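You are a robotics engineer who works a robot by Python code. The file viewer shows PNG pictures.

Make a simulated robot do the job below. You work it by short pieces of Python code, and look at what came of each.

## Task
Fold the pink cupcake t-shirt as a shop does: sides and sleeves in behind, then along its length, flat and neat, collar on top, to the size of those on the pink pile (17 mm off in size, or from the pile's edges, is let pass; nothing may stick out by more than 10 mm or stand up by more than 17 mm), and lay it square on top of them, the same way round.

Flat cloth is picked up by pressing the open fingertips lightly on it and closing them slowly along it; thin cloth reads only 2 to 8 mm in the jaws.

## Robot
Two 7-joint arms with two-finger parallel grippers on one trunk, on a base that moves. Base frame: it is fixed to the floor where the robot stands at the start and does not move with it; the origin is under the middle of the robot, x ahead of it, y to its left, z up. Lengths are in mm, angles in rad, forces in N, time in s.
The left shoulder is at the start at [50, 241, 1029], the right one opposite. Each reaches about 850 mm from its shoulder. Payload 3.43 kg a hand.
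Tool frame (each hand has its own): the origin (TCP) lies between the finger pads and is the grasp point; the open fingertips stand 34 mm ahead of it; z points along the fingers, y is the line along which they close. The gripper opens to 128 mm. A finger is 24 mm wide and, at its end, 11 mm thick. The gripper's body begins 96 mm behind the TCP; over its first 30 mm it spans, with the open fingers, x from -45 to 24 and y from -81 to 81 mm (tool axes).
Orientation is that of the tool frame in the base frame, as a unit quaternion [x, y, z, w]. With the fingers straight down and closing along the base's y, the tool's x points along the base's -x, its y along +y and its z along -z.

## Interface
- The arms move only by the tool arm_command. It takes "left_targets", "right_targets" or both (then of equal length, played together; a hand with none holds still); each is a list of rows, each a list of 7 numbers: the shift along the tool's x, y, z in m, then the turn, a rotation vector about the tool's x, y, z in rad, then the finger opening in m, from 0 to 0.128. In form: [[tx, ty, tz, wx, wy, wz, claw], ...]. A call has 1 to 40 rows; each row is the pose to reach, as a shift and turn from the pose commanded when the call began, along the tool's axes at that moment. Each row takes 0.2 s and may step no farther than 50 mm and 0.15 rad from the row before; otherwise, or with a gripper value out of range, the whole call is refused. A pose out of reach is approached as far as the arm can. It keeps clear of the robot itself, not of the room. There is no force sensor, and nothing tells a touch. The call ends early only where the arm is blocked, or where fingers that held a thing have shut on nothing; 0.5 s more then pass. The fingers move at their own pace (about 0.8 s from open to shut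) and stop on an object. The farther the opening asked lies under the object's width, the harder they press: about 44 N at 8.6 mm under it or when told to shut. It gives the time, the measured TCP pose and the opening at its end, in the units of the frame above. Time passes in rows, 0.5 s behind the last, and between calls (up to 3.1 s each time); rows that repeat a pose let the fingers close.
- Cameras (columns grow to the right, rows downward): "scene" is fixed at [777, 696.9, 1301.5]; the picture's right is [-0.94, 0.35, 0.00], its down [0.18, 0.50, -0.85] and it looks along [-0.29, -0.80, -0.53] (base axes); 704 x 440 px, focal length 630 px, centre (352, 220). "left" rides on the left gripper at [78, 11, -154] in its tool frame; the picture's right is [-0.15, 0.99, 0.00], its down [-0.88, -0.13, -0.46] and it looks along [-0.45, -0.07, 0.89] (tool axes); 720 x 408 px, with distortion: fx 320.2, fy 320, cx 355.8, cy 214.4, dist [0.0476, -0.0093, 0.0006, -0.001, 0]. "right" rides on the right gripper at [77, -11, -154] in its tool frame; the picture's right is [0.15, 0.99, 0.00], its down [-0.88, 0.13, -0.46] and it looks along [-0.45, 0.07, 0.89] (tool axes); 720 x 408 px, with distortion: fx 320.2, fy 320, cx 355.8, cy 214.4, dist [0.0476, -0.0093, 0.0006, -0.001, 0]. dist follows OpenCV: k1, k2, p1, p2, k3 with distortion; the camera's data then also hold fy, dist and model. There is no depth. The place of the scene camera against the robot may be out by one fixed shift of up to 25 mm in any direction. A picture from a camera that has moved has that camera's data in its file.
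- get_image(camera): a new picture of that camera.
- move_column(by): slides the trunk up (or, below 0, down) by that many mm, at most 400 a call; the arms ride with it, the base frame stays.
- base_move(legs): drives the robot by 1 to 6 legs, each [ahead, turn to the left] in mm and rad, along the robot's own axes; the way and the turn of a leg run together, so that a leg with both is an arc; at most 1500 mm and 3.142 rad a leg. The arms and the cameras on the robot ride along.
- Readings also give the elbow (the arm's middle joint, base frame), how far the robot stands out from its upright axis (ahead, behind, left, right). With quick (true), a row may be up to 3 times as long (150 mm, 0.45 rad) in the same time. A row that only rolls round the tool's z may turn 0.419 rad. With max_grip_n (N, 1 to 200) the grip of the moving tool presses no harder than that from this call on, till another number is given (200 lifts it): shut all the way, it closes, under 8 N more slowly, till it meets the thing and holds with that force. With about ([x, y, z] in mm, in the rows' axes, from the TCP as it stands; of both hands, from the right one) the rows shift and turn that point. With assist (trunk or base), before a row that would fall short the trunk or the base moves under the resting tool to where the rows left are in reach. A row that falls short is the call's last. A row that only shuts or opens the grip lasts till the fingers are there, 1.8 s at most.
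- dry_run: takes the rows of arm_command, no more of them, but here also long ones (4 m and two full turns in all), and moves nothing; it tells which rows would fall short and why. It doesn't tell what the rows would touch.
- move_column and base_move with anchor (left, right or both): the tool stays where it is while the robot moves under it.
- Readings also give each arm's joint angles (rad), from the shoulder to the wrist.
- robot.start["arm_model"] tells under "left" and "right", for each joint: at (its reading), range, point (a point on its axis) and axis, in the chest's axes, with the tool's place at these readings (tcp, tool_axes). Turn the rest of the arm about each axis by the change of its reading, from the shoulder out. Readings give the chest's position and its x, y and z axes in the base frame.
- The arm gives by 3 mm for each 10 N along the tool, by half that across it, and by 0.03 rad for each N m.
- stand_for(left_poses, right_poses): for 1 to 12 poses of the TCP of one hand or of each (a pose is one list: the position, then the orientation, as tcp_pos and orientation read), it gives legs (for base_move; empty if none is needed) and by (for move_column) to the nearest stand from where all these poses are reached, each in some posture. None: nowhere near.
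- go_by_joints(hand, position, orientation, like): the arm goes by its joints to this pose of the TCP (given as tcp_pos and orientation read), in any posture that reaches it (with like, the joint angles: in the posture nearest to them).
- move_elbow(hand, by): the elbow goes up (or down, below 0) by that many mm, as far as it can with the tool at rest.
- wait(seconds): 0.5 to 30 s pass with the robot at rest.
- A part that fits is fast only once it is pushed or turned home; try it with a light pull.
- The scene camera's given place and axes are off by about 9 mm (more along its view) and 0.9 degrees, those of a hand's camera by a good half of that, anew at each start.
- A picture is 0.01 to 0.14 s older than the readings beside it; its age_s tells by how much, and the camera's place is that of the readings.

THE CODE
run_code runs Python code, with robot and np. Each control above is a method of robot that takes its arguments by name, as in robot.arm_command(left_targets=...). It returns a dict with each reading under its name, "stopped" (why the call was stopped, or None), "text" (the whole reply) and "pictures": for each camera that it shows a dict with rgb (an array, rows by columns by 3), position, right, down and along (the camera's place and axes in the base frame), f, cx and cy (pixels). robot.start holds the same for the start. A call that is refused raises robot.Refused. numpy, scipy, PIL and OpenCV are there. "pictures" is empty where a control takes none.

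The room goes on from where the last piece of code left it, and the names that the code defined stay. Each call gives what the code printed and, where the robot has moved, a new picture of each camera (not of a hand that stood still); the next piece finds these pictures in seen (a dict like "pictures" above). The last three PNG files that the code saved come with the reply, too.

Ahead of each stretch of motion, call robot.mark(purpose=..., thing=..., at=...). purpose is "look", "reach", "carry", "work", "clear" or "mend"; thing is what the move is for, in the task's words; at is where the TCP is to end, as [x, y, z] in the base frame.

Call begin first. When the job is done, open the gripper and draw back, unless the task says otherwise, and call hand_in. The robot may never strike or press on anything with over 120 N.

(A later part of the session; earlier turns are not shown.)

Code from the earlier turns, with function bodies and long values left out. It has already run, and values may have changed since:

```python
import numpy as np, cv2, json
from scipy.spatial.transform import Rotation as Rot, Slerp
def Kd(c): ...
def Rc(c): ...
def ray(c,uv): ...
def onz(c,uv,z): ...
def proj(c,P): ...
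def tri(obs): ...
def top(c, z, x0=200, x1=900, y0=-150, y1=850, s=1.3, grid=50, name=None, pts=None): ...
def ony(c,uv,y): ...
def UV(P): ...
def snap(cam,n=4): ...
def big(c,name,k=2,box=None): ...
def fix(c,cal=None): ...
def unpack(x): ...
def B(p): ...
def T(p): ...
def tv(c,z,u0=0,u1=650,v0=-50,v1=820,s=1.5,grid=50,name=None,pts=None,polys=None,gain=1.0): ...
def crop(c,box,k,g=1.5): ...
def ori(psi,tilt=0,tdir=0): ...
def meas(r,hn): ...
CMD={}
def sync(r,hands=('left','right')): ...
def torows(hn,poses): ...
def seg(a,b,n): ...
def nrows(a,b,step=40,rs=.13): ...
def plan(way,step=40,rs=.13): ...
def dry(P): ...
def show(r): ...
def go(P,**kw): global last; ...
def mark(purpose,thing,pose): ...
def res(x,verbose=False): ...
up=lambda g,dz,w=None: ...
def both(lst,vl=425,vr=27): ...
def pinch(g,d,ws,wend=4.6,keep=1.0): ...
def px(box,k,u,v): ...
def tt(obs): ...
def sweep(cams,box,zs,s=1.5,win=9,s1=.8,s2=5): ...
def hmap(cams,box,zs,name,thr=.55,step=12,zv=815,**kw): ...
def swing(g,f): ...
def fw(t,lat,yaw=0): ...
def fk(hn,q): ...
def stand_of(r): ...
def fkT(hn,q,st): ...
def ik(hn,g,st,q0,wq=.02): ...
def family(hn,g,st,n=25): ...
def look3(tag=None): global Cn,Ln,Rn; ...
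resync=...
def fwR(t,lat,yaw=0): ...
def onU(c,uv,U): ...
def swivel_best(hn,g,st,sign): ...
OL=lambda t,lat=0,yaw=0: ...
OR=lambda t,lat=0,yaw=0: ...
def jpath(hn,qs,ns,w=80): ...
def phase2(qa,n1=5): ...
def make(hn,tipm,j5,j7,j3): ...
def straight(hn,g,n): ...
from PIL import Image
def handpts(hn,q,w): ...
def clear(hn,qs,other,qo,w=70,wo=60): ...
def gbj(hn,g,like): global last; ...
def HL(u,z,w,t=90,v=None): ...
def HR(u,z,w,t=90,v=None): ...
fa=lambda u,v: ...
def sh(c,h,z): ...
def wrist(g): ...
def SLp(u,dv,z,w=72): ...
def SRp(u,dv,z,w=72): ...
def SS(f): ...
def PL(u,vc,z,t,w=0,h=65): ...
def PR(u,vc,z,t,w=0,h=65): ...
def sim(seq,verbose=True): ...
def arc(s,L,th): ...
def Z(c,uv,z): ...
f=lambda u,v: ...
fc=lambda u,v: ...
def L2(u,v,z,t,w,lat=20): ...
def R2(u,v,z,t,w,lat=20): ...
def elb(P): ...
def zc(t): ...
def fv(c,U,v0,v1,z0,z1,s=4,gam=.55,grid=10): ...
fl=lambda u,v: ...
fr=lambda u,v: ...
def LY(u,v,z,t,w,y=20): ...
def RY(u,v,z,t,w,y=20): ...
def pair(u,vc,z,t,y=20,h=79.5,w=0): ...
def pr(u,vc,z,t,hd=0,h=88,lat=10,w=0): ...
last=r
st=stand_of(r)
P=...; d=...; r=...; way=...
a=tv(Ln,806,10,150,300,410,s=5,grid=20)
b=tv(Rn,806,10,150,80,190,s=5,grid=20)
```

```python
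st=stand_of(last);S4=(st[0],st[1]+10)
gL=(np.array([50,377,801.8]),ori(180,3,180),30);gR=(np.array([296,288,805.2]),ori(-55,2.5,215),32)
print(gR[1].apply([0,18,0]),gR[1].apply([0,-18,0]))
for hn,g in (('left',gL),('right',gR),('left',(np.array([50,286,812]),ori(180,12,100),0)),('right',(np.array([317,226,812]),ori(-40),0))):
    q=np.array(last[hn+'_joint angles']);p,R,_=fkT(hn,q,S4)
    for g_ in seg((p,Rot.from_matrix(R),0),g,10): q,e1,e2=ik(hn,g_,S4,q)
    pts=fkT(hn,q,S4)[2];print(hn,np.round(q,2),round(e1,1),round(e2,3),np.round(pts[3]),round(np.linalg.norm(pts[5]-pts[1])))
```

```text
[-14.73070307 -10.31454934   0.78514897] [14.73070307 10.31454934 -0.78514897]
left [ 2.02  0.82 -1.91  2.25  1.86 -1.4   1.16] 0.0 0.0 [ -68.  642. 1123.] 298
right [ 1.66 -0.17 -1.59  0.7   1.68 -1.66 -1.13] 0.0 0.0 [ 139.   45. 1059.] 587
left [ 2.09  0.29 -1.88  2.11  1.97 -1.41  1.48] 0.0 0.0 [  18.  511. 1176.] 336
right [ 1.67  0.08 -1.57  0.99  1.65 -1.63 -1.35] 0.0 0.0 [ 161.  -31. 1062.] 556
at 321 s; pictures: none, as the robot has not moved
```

```python
mark('reach','left sleeve and hem corner of the pink cupcake t-shirt',gL)
r=robot.base_move(legs=[[0,0.175]]);last=r
resync();show(r);st=stand_of(r);print(st)
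P=plan({'left':[up(gL,90),up(gL,26)],'right':[up(gR,70),up(gR,24)]},step=[30,20],rs=.13)
print(len(P['left']));elb(P)
d=dry(P)
if 'every row' in d['text']:
    r=go(P);look3()
    tv(Ln,807,10,330,260,420,s=3.5,grid=20,name='/tmp/a.png');tv(Rn,810,230,400,200,380,s=5,grid=20,name='/tmp/b.png')
```

```text
left tip [220.9 461.2 984.4] err [0. 0. 0.] rot err [0. 0. 0.] w 110.2 elbow [ -55.  620. 1150.] q [2.08, 0.723, -1.634, 1.428, 1.937, -1.759, -0.826]
right tip [272.  175.4 984.9] err [0. 0. 0.] rot err [0. 0. 0.] w 110.2 elbow [ 144. -115. 1143.] q [1.944, 0.346, -1.41, 1.318, 1.831, -1.791, -0.522]
stopped None t 322.7 chest [-237.  148. 1031.] [580.0, 280.0, 500.0, 390.0]
(array([-237.34021829,  147.90967102, 1031.4       ]), np.float64(10.551880948115125))
15
[(625, 470), (629, 453), (632, 437), (634, 421), (636, 406), (636, 392), (637, 378), (637, 364), (637, 350), (636, 337), (635, 324), (637, 318), (638, 313), (638, 308), (639, 304)]
every row is in reach
left tip [ 51.  377.1 828.9] err [1.  0.1 1.1] rot err [ 0.003 -0.    -0.001] w 30.1 elbow [ -75.  639. 1140.] q [2.101, 0.812, -1.904, 2.225, 1.944, -1.435, 1.134]
right tip [295.8 287.9 829.1] err [-0.2 -0.1 -0.1] rot err [ 0.002  0.004 -0.002] w 32.1 elbow [ 137.   47. 1067.] q [1.689, -0.176, -1.534, 0.67, 1.653, -1.71, -1.141]
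stopped None t 326.6 chest [-237.  148. 1031.] [630.0, 280.0, 520.0, 300.0]
at 327 s; pictures: scene, right, left, a.png, b.png
```

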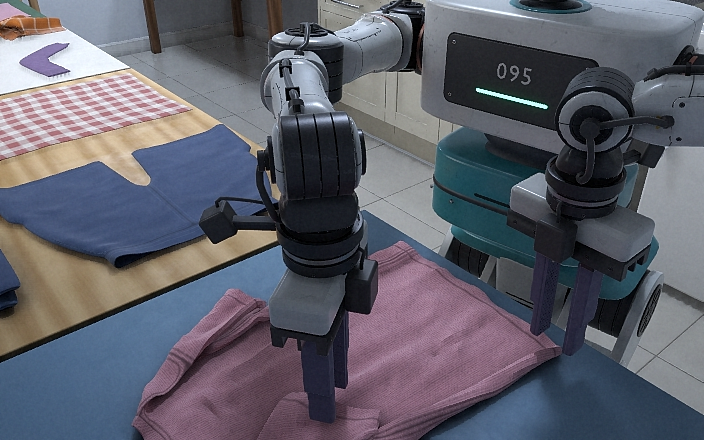

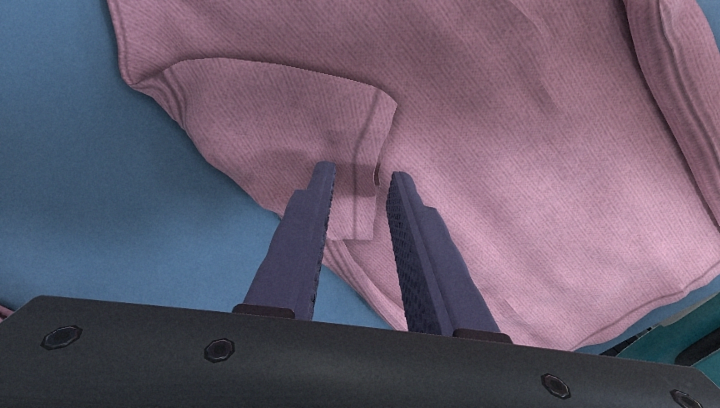

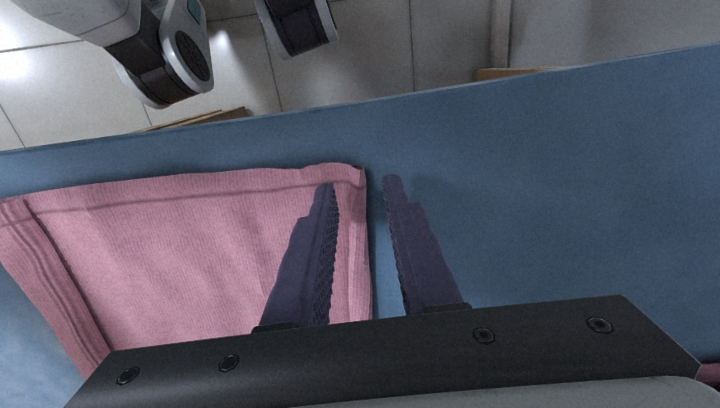

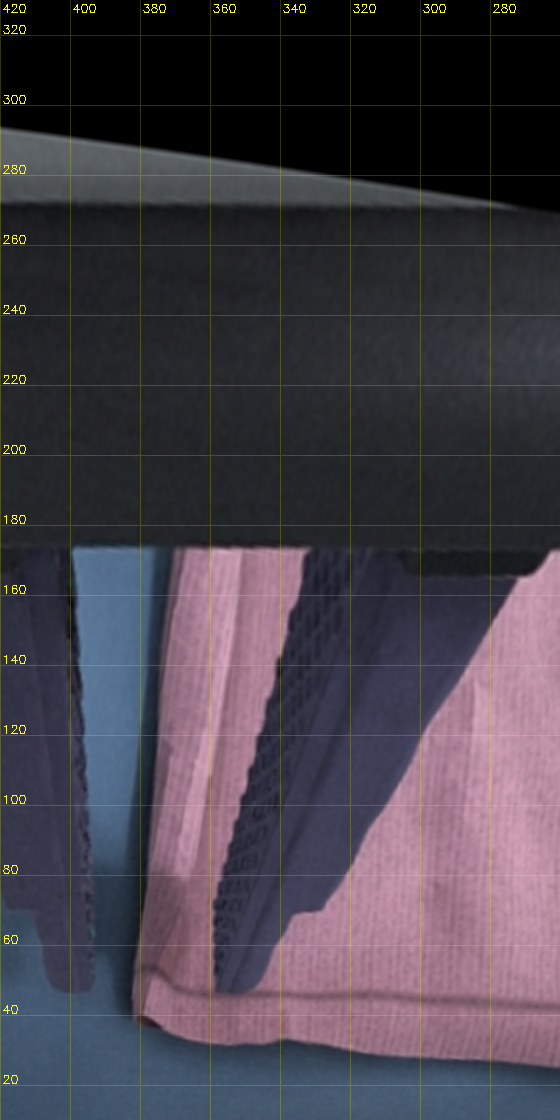

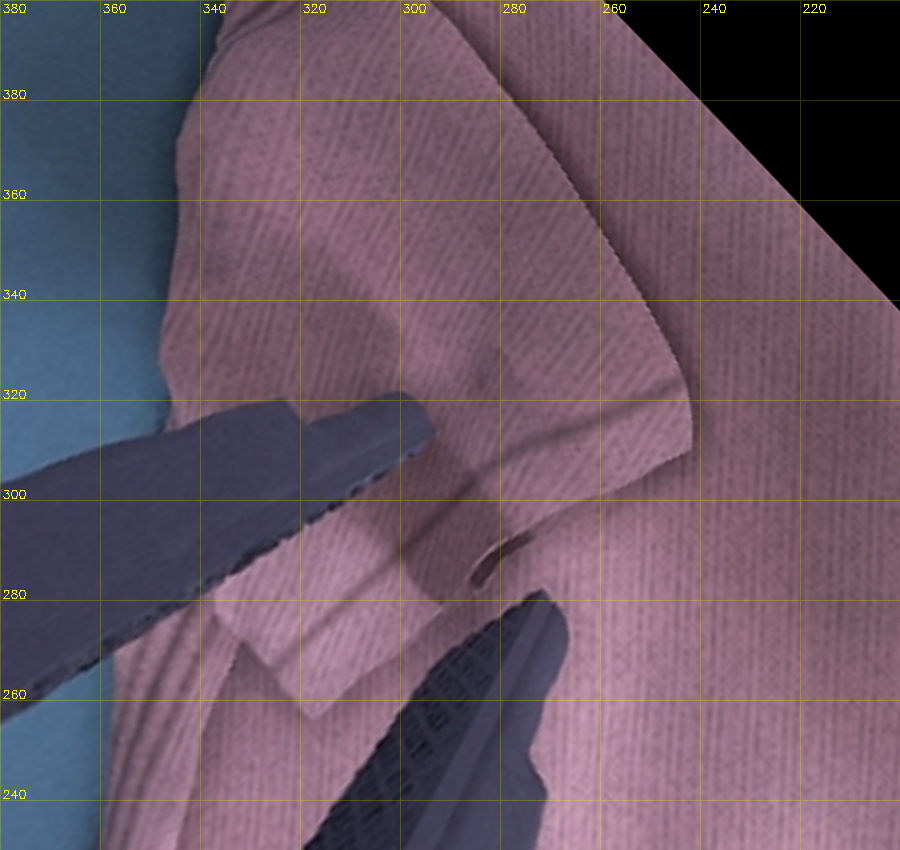

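```python
gL=(np.array([50,377,801.0]),ori(180,3,180),30)
P=plan({'left':[up(gL,8),gL],'right':[up(gR,8),gR]},step=[10,4])
pl=pinch(gL,(0,-1,0),[26,22,18,14,10,0,0,0],wend=4);pr_=pinch(gR,(.82,.57,0),[27,23,19,15,11,0,0,0],wend=4)
P['left']+=pl;P['right']+=pr_
P['left']+=[up(pl[-1],6),up(pl[-1],16)];P['right']+=[up(pr_[-1],6),up(pr_[-1],18)]
r=go(P);look3()
big(Ln,'/tmp/a.png',4,(240,110,480,320));big(Rn,'/tmp/b.png',4,(240,60,480,290));big(Cn,'/tmp/c.png',3,(220,250,620,440))
```

```text
left tip [ 50.6 364.1 817.8] err [0.6 0.1 0.8] rot err [-0.003  0.001 -0.   ] w 3.1 elbow [ -64.  632. 1141.] q [2.079, 0.77, -1.916, 2.232, 1.922, -1.391, 1.176]
right tip [308.3 296.  823.1] err [ 0.9 -0.  -0.1] rot err [-0.001 -0.004 -0.002] w 3.9 elbow [ 123.   75. 1066.] q [1.688, -0.276, -1.574, 0.468, 1.663, -1.696, -1.246]
stopped None t 330.6 chest [-237.  148. 1032.] [640.0, 280.0, 510.0, 300.0]
at 331 s; pictures: scene, right, left, a.png, b.png, c.png
```

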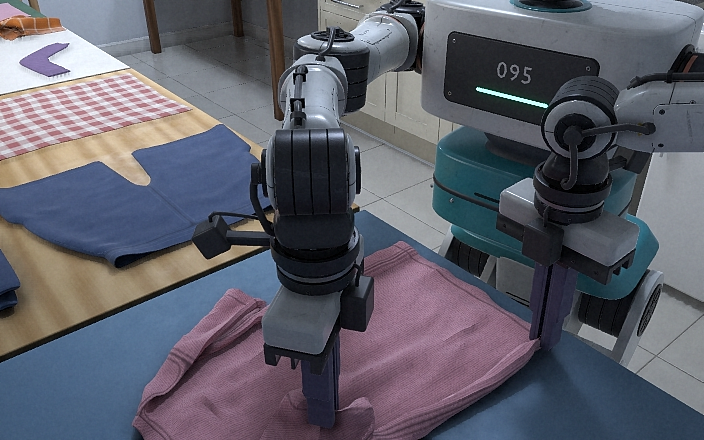

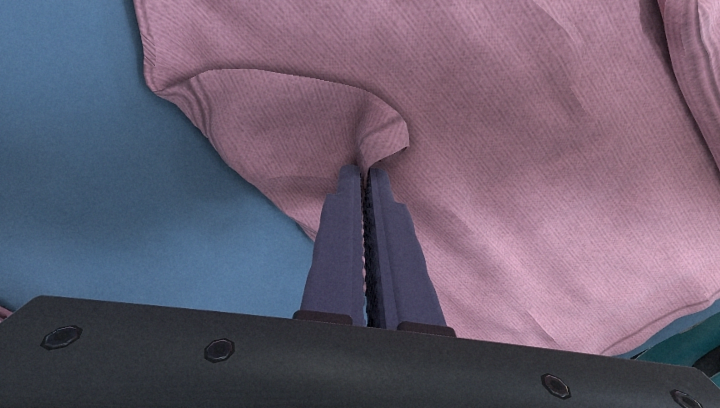

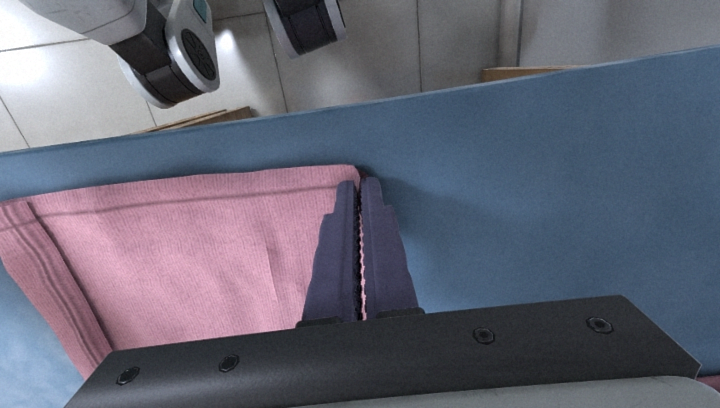

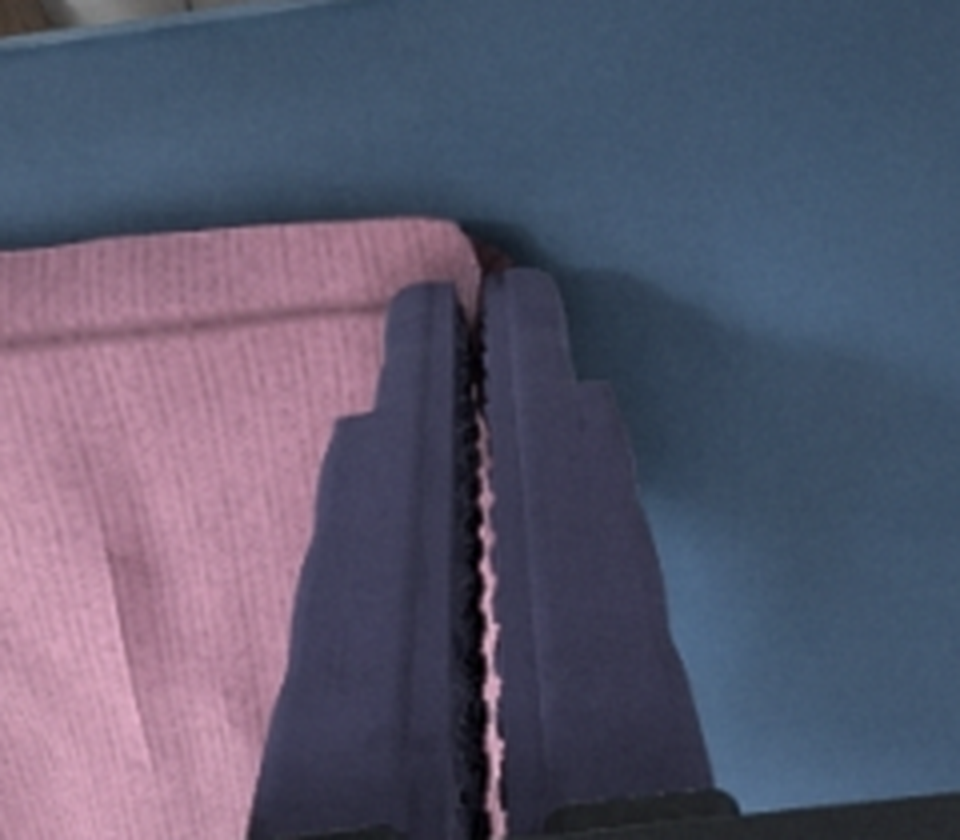

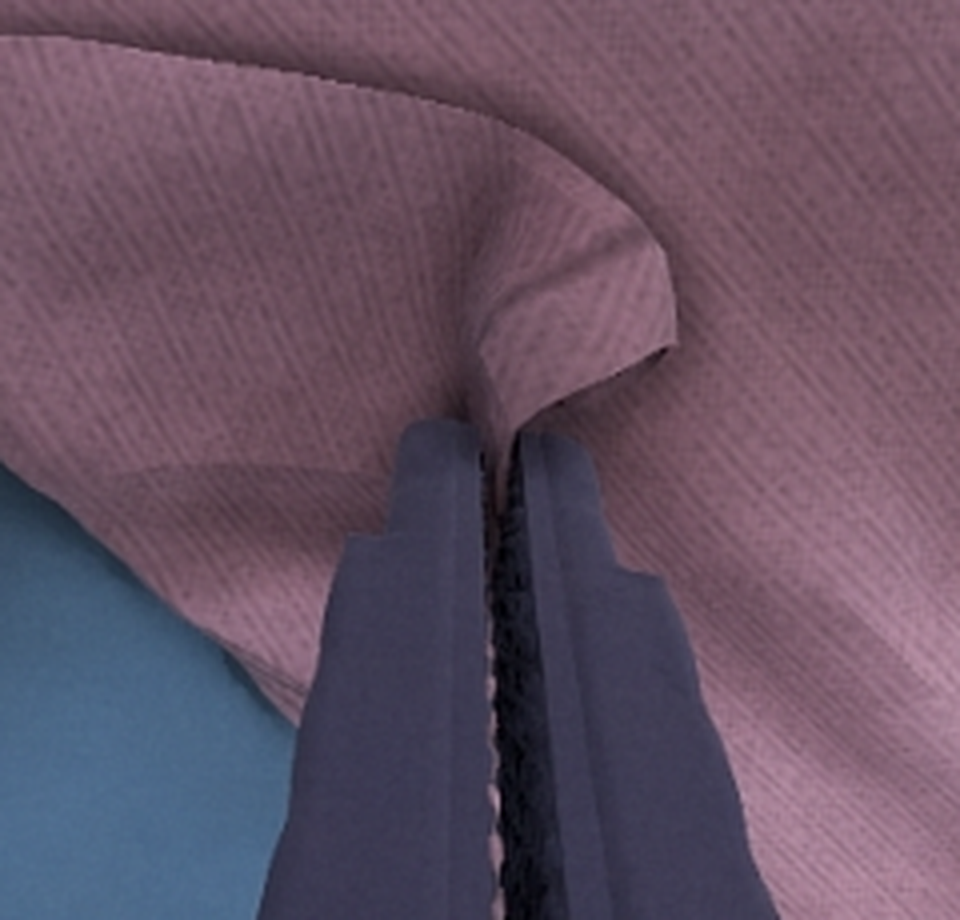

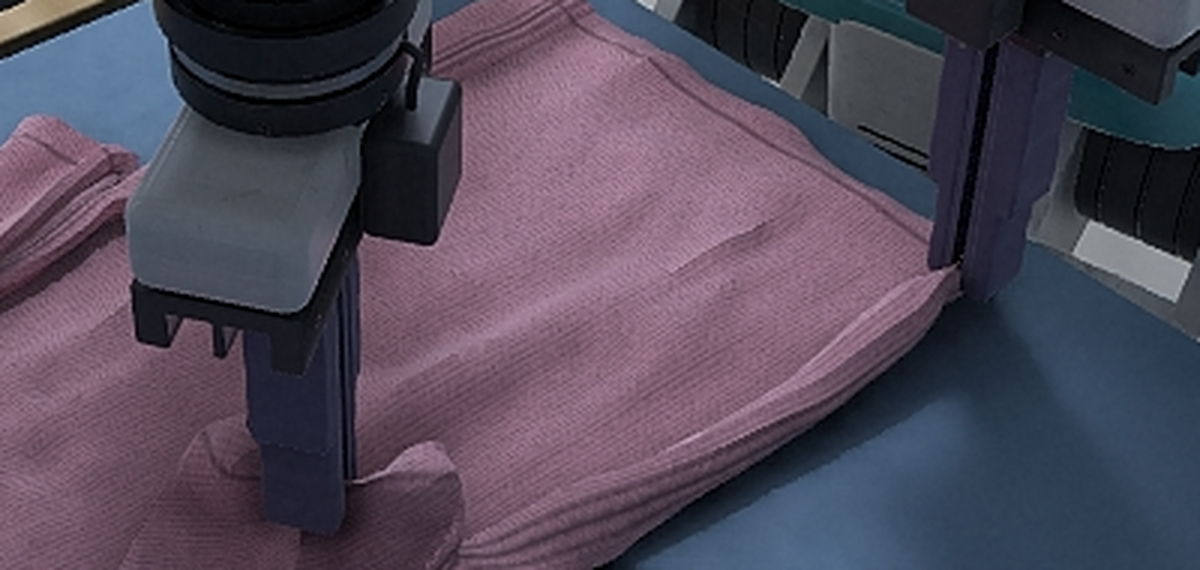

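```python
look3()
print({k:(np.round(v[0],1),v[2]) for k,v in CMD.items()})
import inspect
big(Ln,'a.png',2); big(Rn,'b.png',2); big(Cn,'c.png',2)
```

```text
{'left': (array([ 50., 364., 817.]), 0), 'right': (array([307.5, 296. , 823.2]), 0)}
at 331 s; pictures: a.png, b.png, c.png
```

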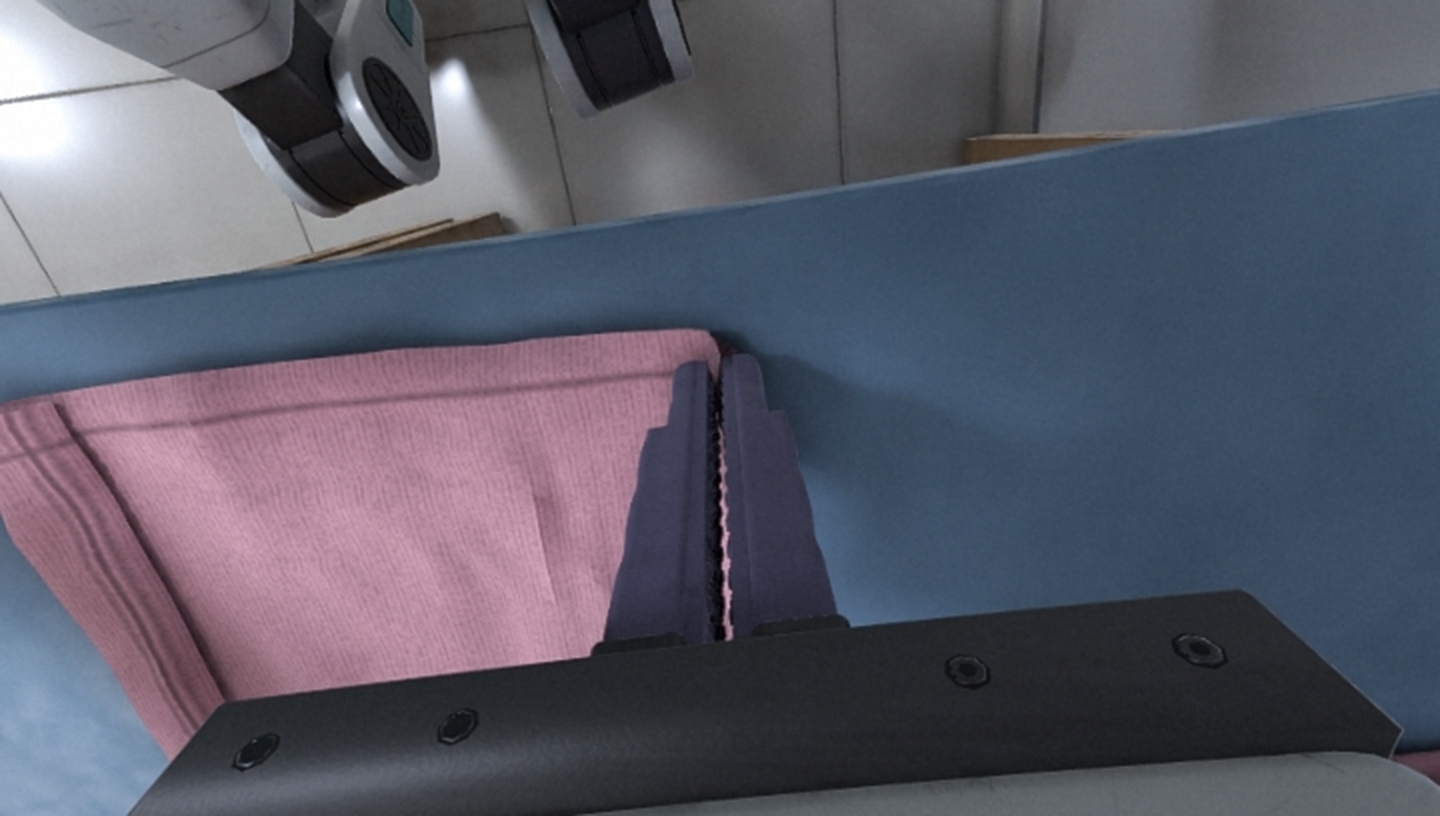

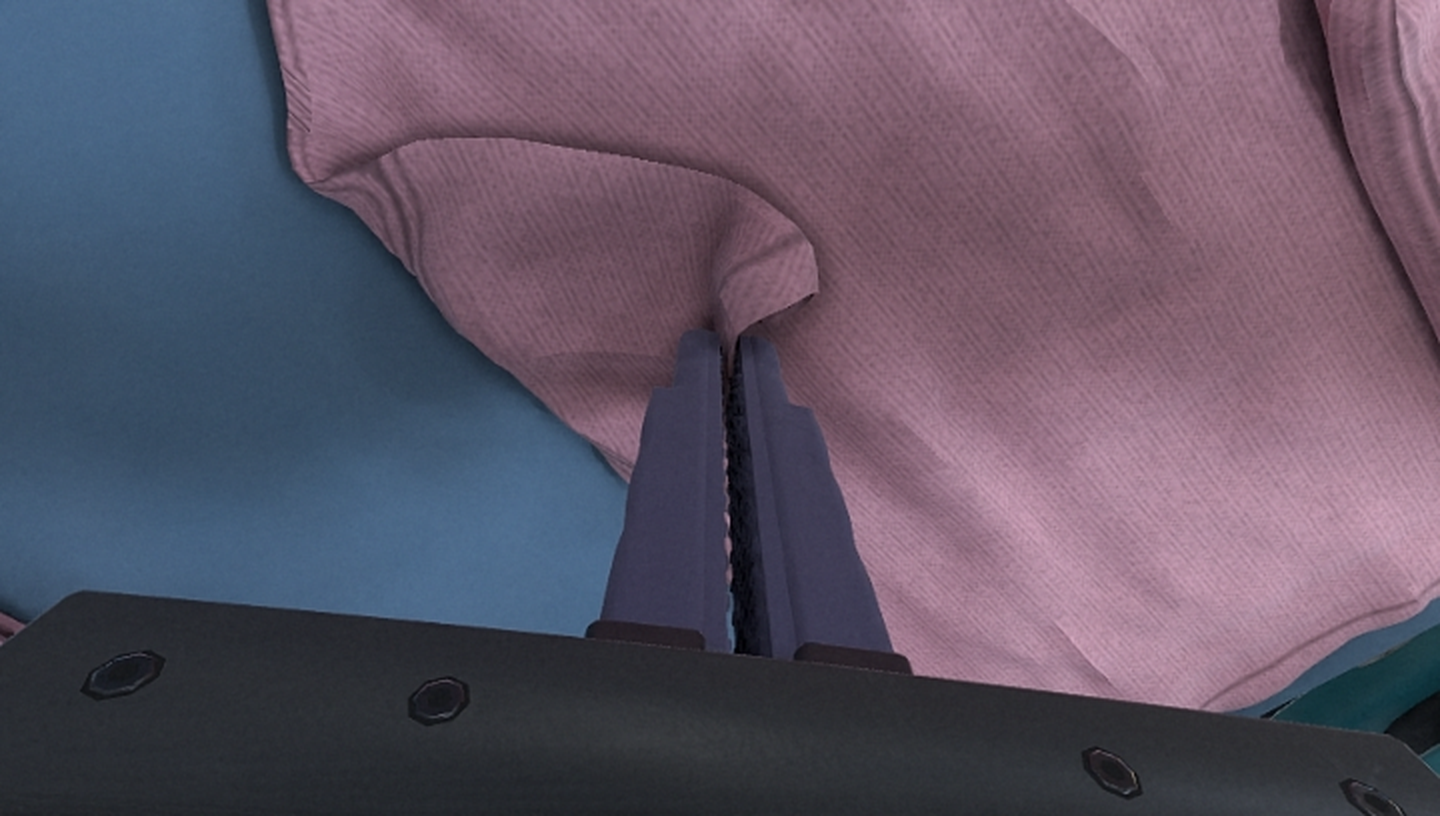

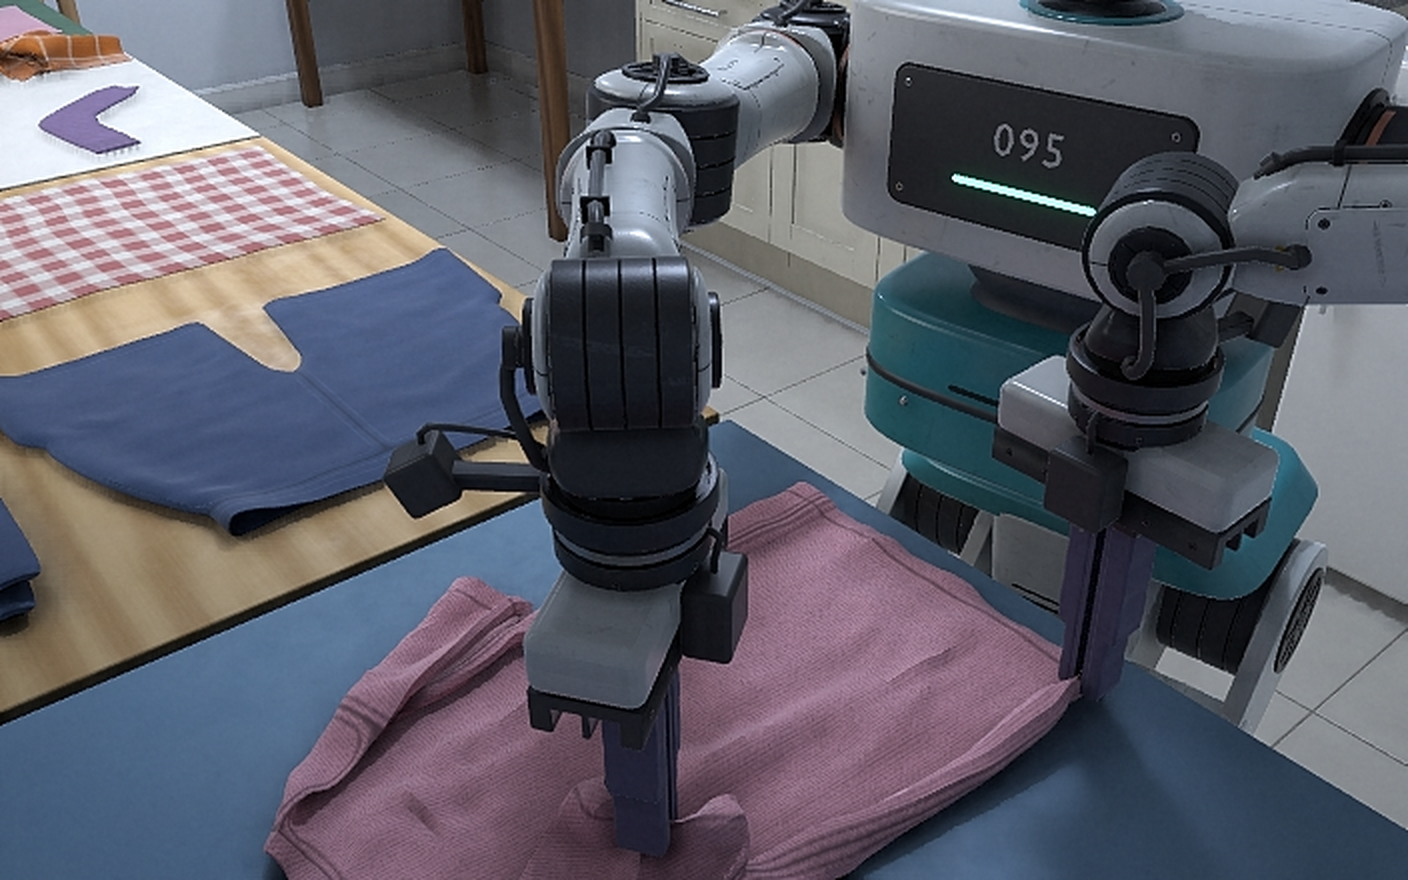

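```python
tv(Cn,806,0,500,0,430,s=2.2,grid=50,name='a.png')
tv(Rn,808,200,520,100,420,s=3,grid=20,name='b.png')
big(Cn,'c.png',4,(250,300,600,440))
print(last['left_joint angles'],last['right_joint angles'])
```

```text
[2.079, 0.77, -1.916, 2.232, 1.922, -1.391, 1.176] [1.688, -0.276, -1.574, 0.468, 1.663, -1.696, -1.246]
at 331 s; pictures: a.png, b.png, c.png
```

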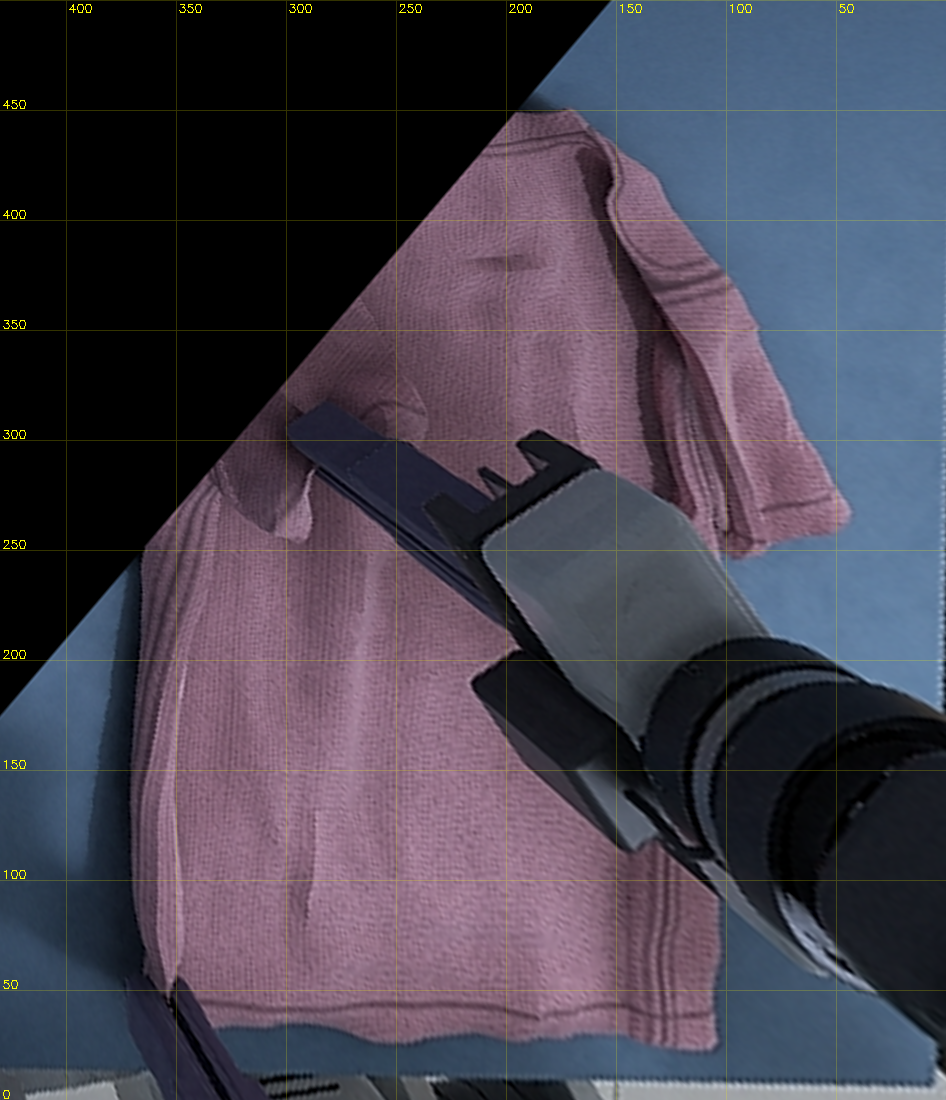

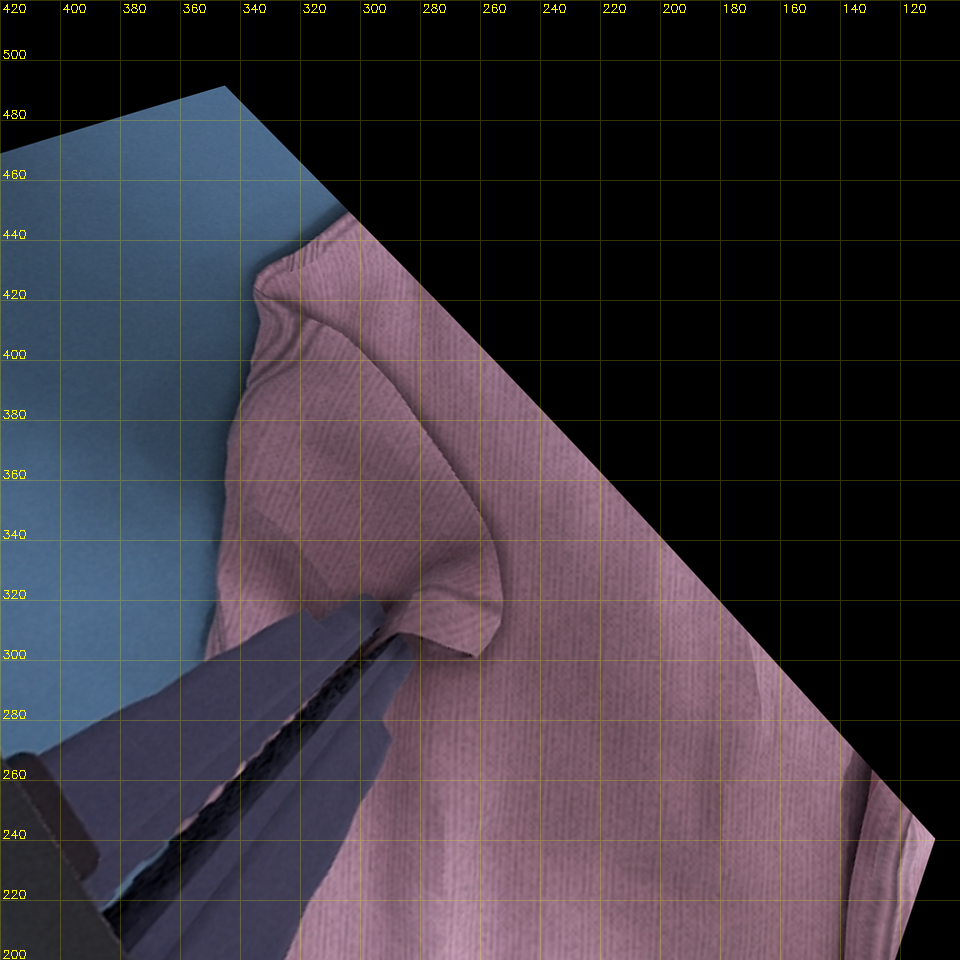

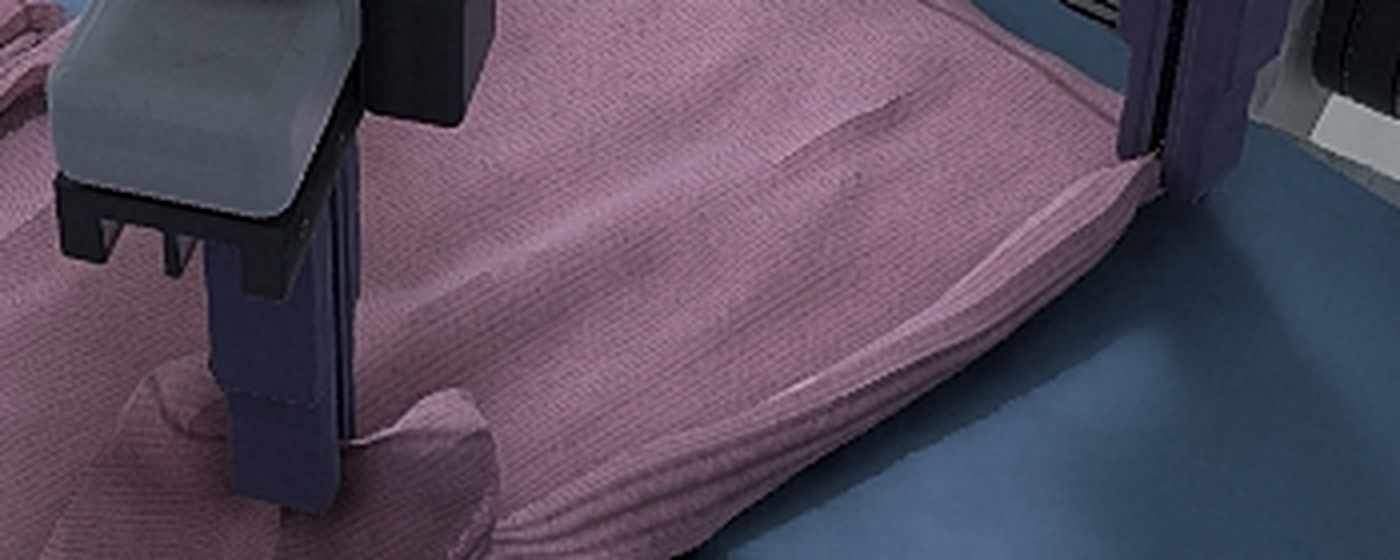

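```python
Lw=[((49,345,833),ori(180,3,180),0),((49,322,841),ori(180,3,180),0),((49,300,832),ori(180,3,180),0)]
Rw=[((309.5,283,842),ori(-51,2.5,215),0),((312.5,261,846),ori(-46,2.5,215),0),((315.5,240,832),ori(-42,2.5,215),0)]
P=plan({'left':Lw,'right':Rw},step=14)
d=dry(P)
if 'every row' in d['text']:
    mark('work','left side and sleeve of the pink cupcake t-shirt',Lw[-1]); go(P)
    look3(); big(Cn,'c.png',3,(200,230,620,440)); tv(Cn,806,0,500,0,430,s=2.2,grid=50,name='a.png'); tv(Rn,808,200,520,100,420,s=3,grid=20,name='b.png')
```

```text
every row is in reach
left tip [ 49.8 299.7 833. ] err [ 0.8 -0.3  1. ] rot err [-0.001  0.003  0.001] w 3.1 elbow [ -22.  583. 1160.] q [2.077, 0.553, -1.831, 2.175, 1.993, -1.363, 1.33]
right tip [316.1 239.4 831.5] err [ 0.6 -0.6 -0.5] rot err [-0.005  0.    -0.002] w 3.9 elbow [ 153.    4. 1069.] q [1.688, -0.026, -1.536, 0.805, 1.649, -1.719, -1.386]
stopped None t 332.3 chest [-237.  148. 1032.] [650.0, 280.0, 450.0, 290.0]
at 332 s; pictures: scene, right, left, c.png, a.png, b.png
```

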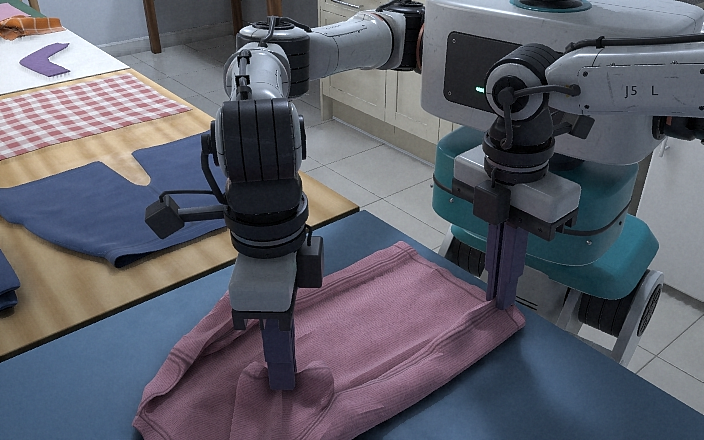

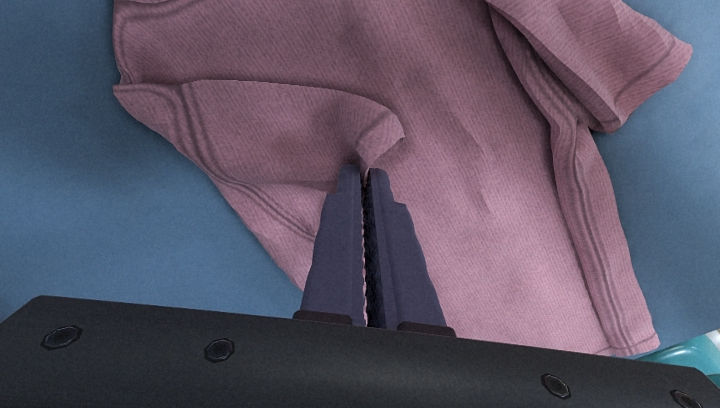

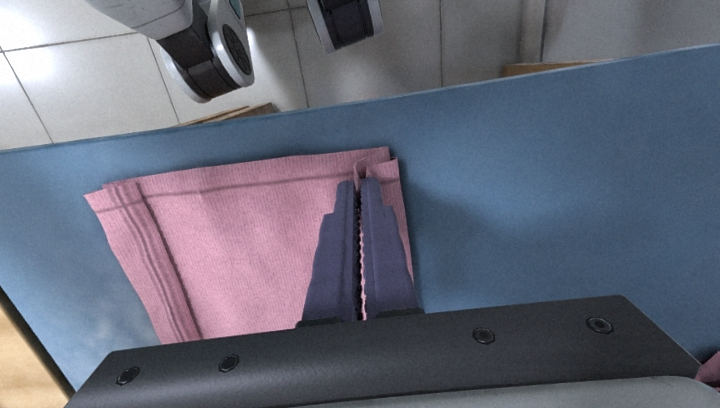

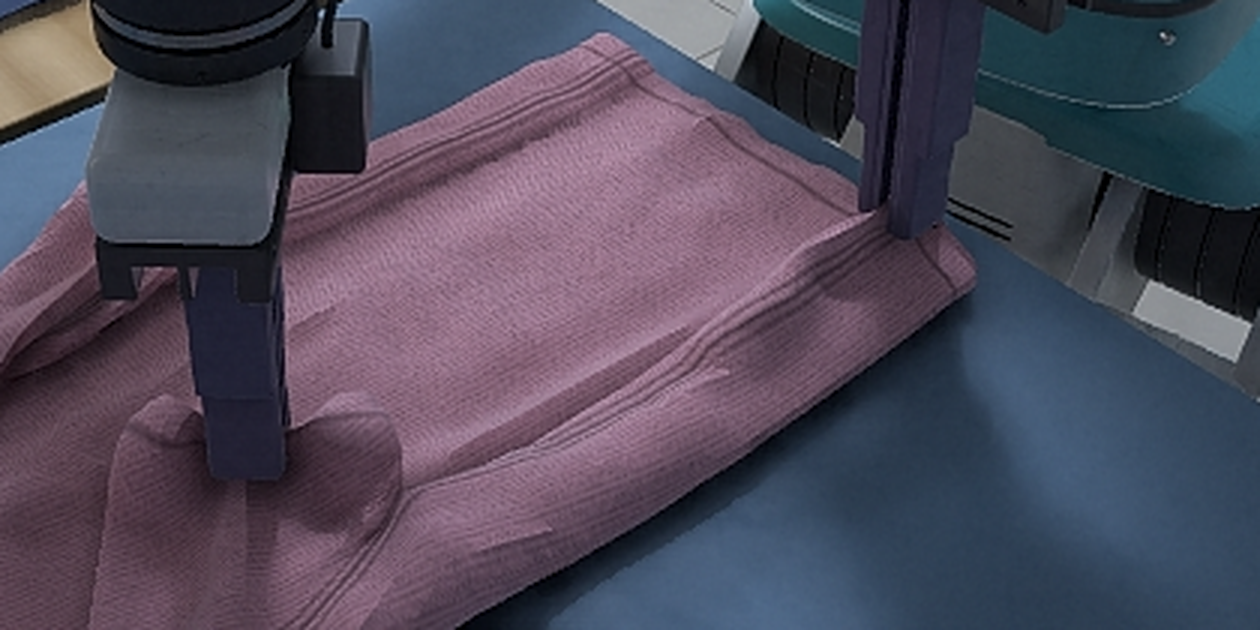

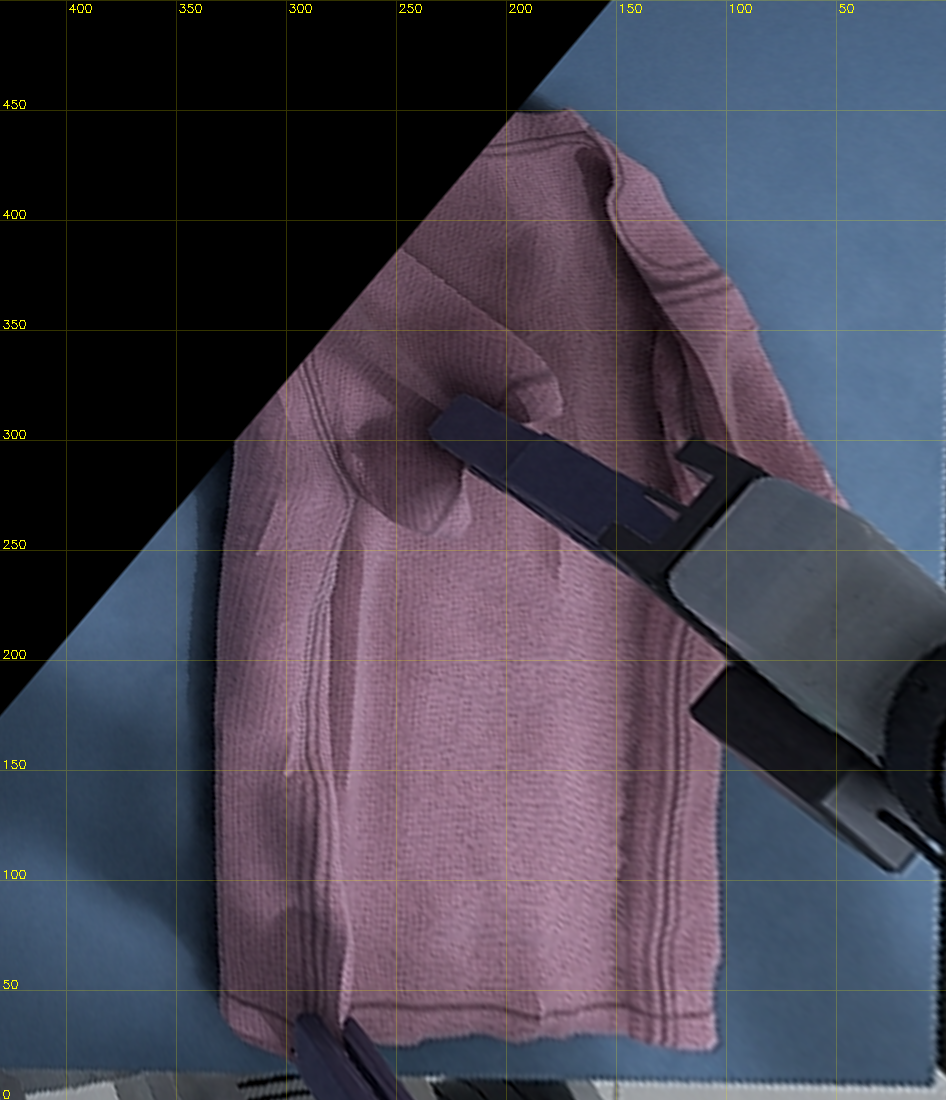

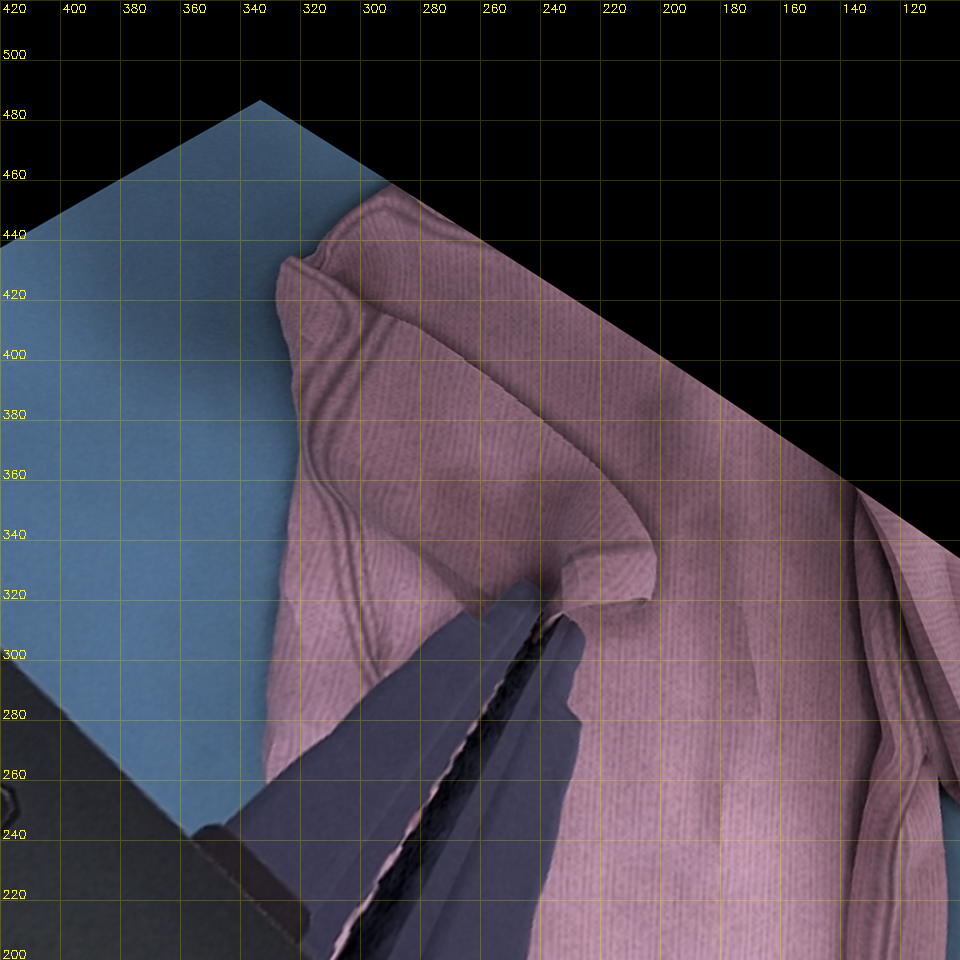

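```python
Lw=[((50,291,826),ori(180,3,180),0),((51,285,812),ori(180,3,180),0)]
Rw=[((317,228,826),ori(-40,2.5,215),0),((318,222,812),ori(-38,2.5,215),0)]
P=plan({'left':Lw,'right':Rw},step=8)
d=dry(P)
if 'every row' in d['text']:
    mark('work','left side and sleeve of the pink cupcake t-shirt',Lw[-1]); go(P)
    look3(); big(Cn,'c.png',3,(200,230,620,440)); tv(Cn,806,0,500,0,430,s=2.2,grid=50,name='a.png'); tv(Rn,808,200,520,100,420,s=3,grid=20,name='b.png')
```

```text
every row is in reach
left tip [ 52.  285.1 812.7] err [1.  0.1 0.7] rot err [-0.001  0.003  0.001] w 3.1 elbow [  -7.  567. 1157.] q [2.056, 0.49, -1.868, 2.162, 1.958, -1.306, 1.363]
right tip [318.6 222.3 812.5] err [0.6 0.3 0.5] rot err [-0.001  0.004 -0.001] w 3.9 elbow [ 158.  -17. 1062.] q [1.674, 0.044, -1.581, 0.89, 1.674, -1.674, -1.443]
stopped None t 333.5 chest [-237.  148. 1031.] [650.0, 280.0, 430.0, 300.0]
at 333 s; pictures: scene, right, left, c.png, a.png, b.png
```

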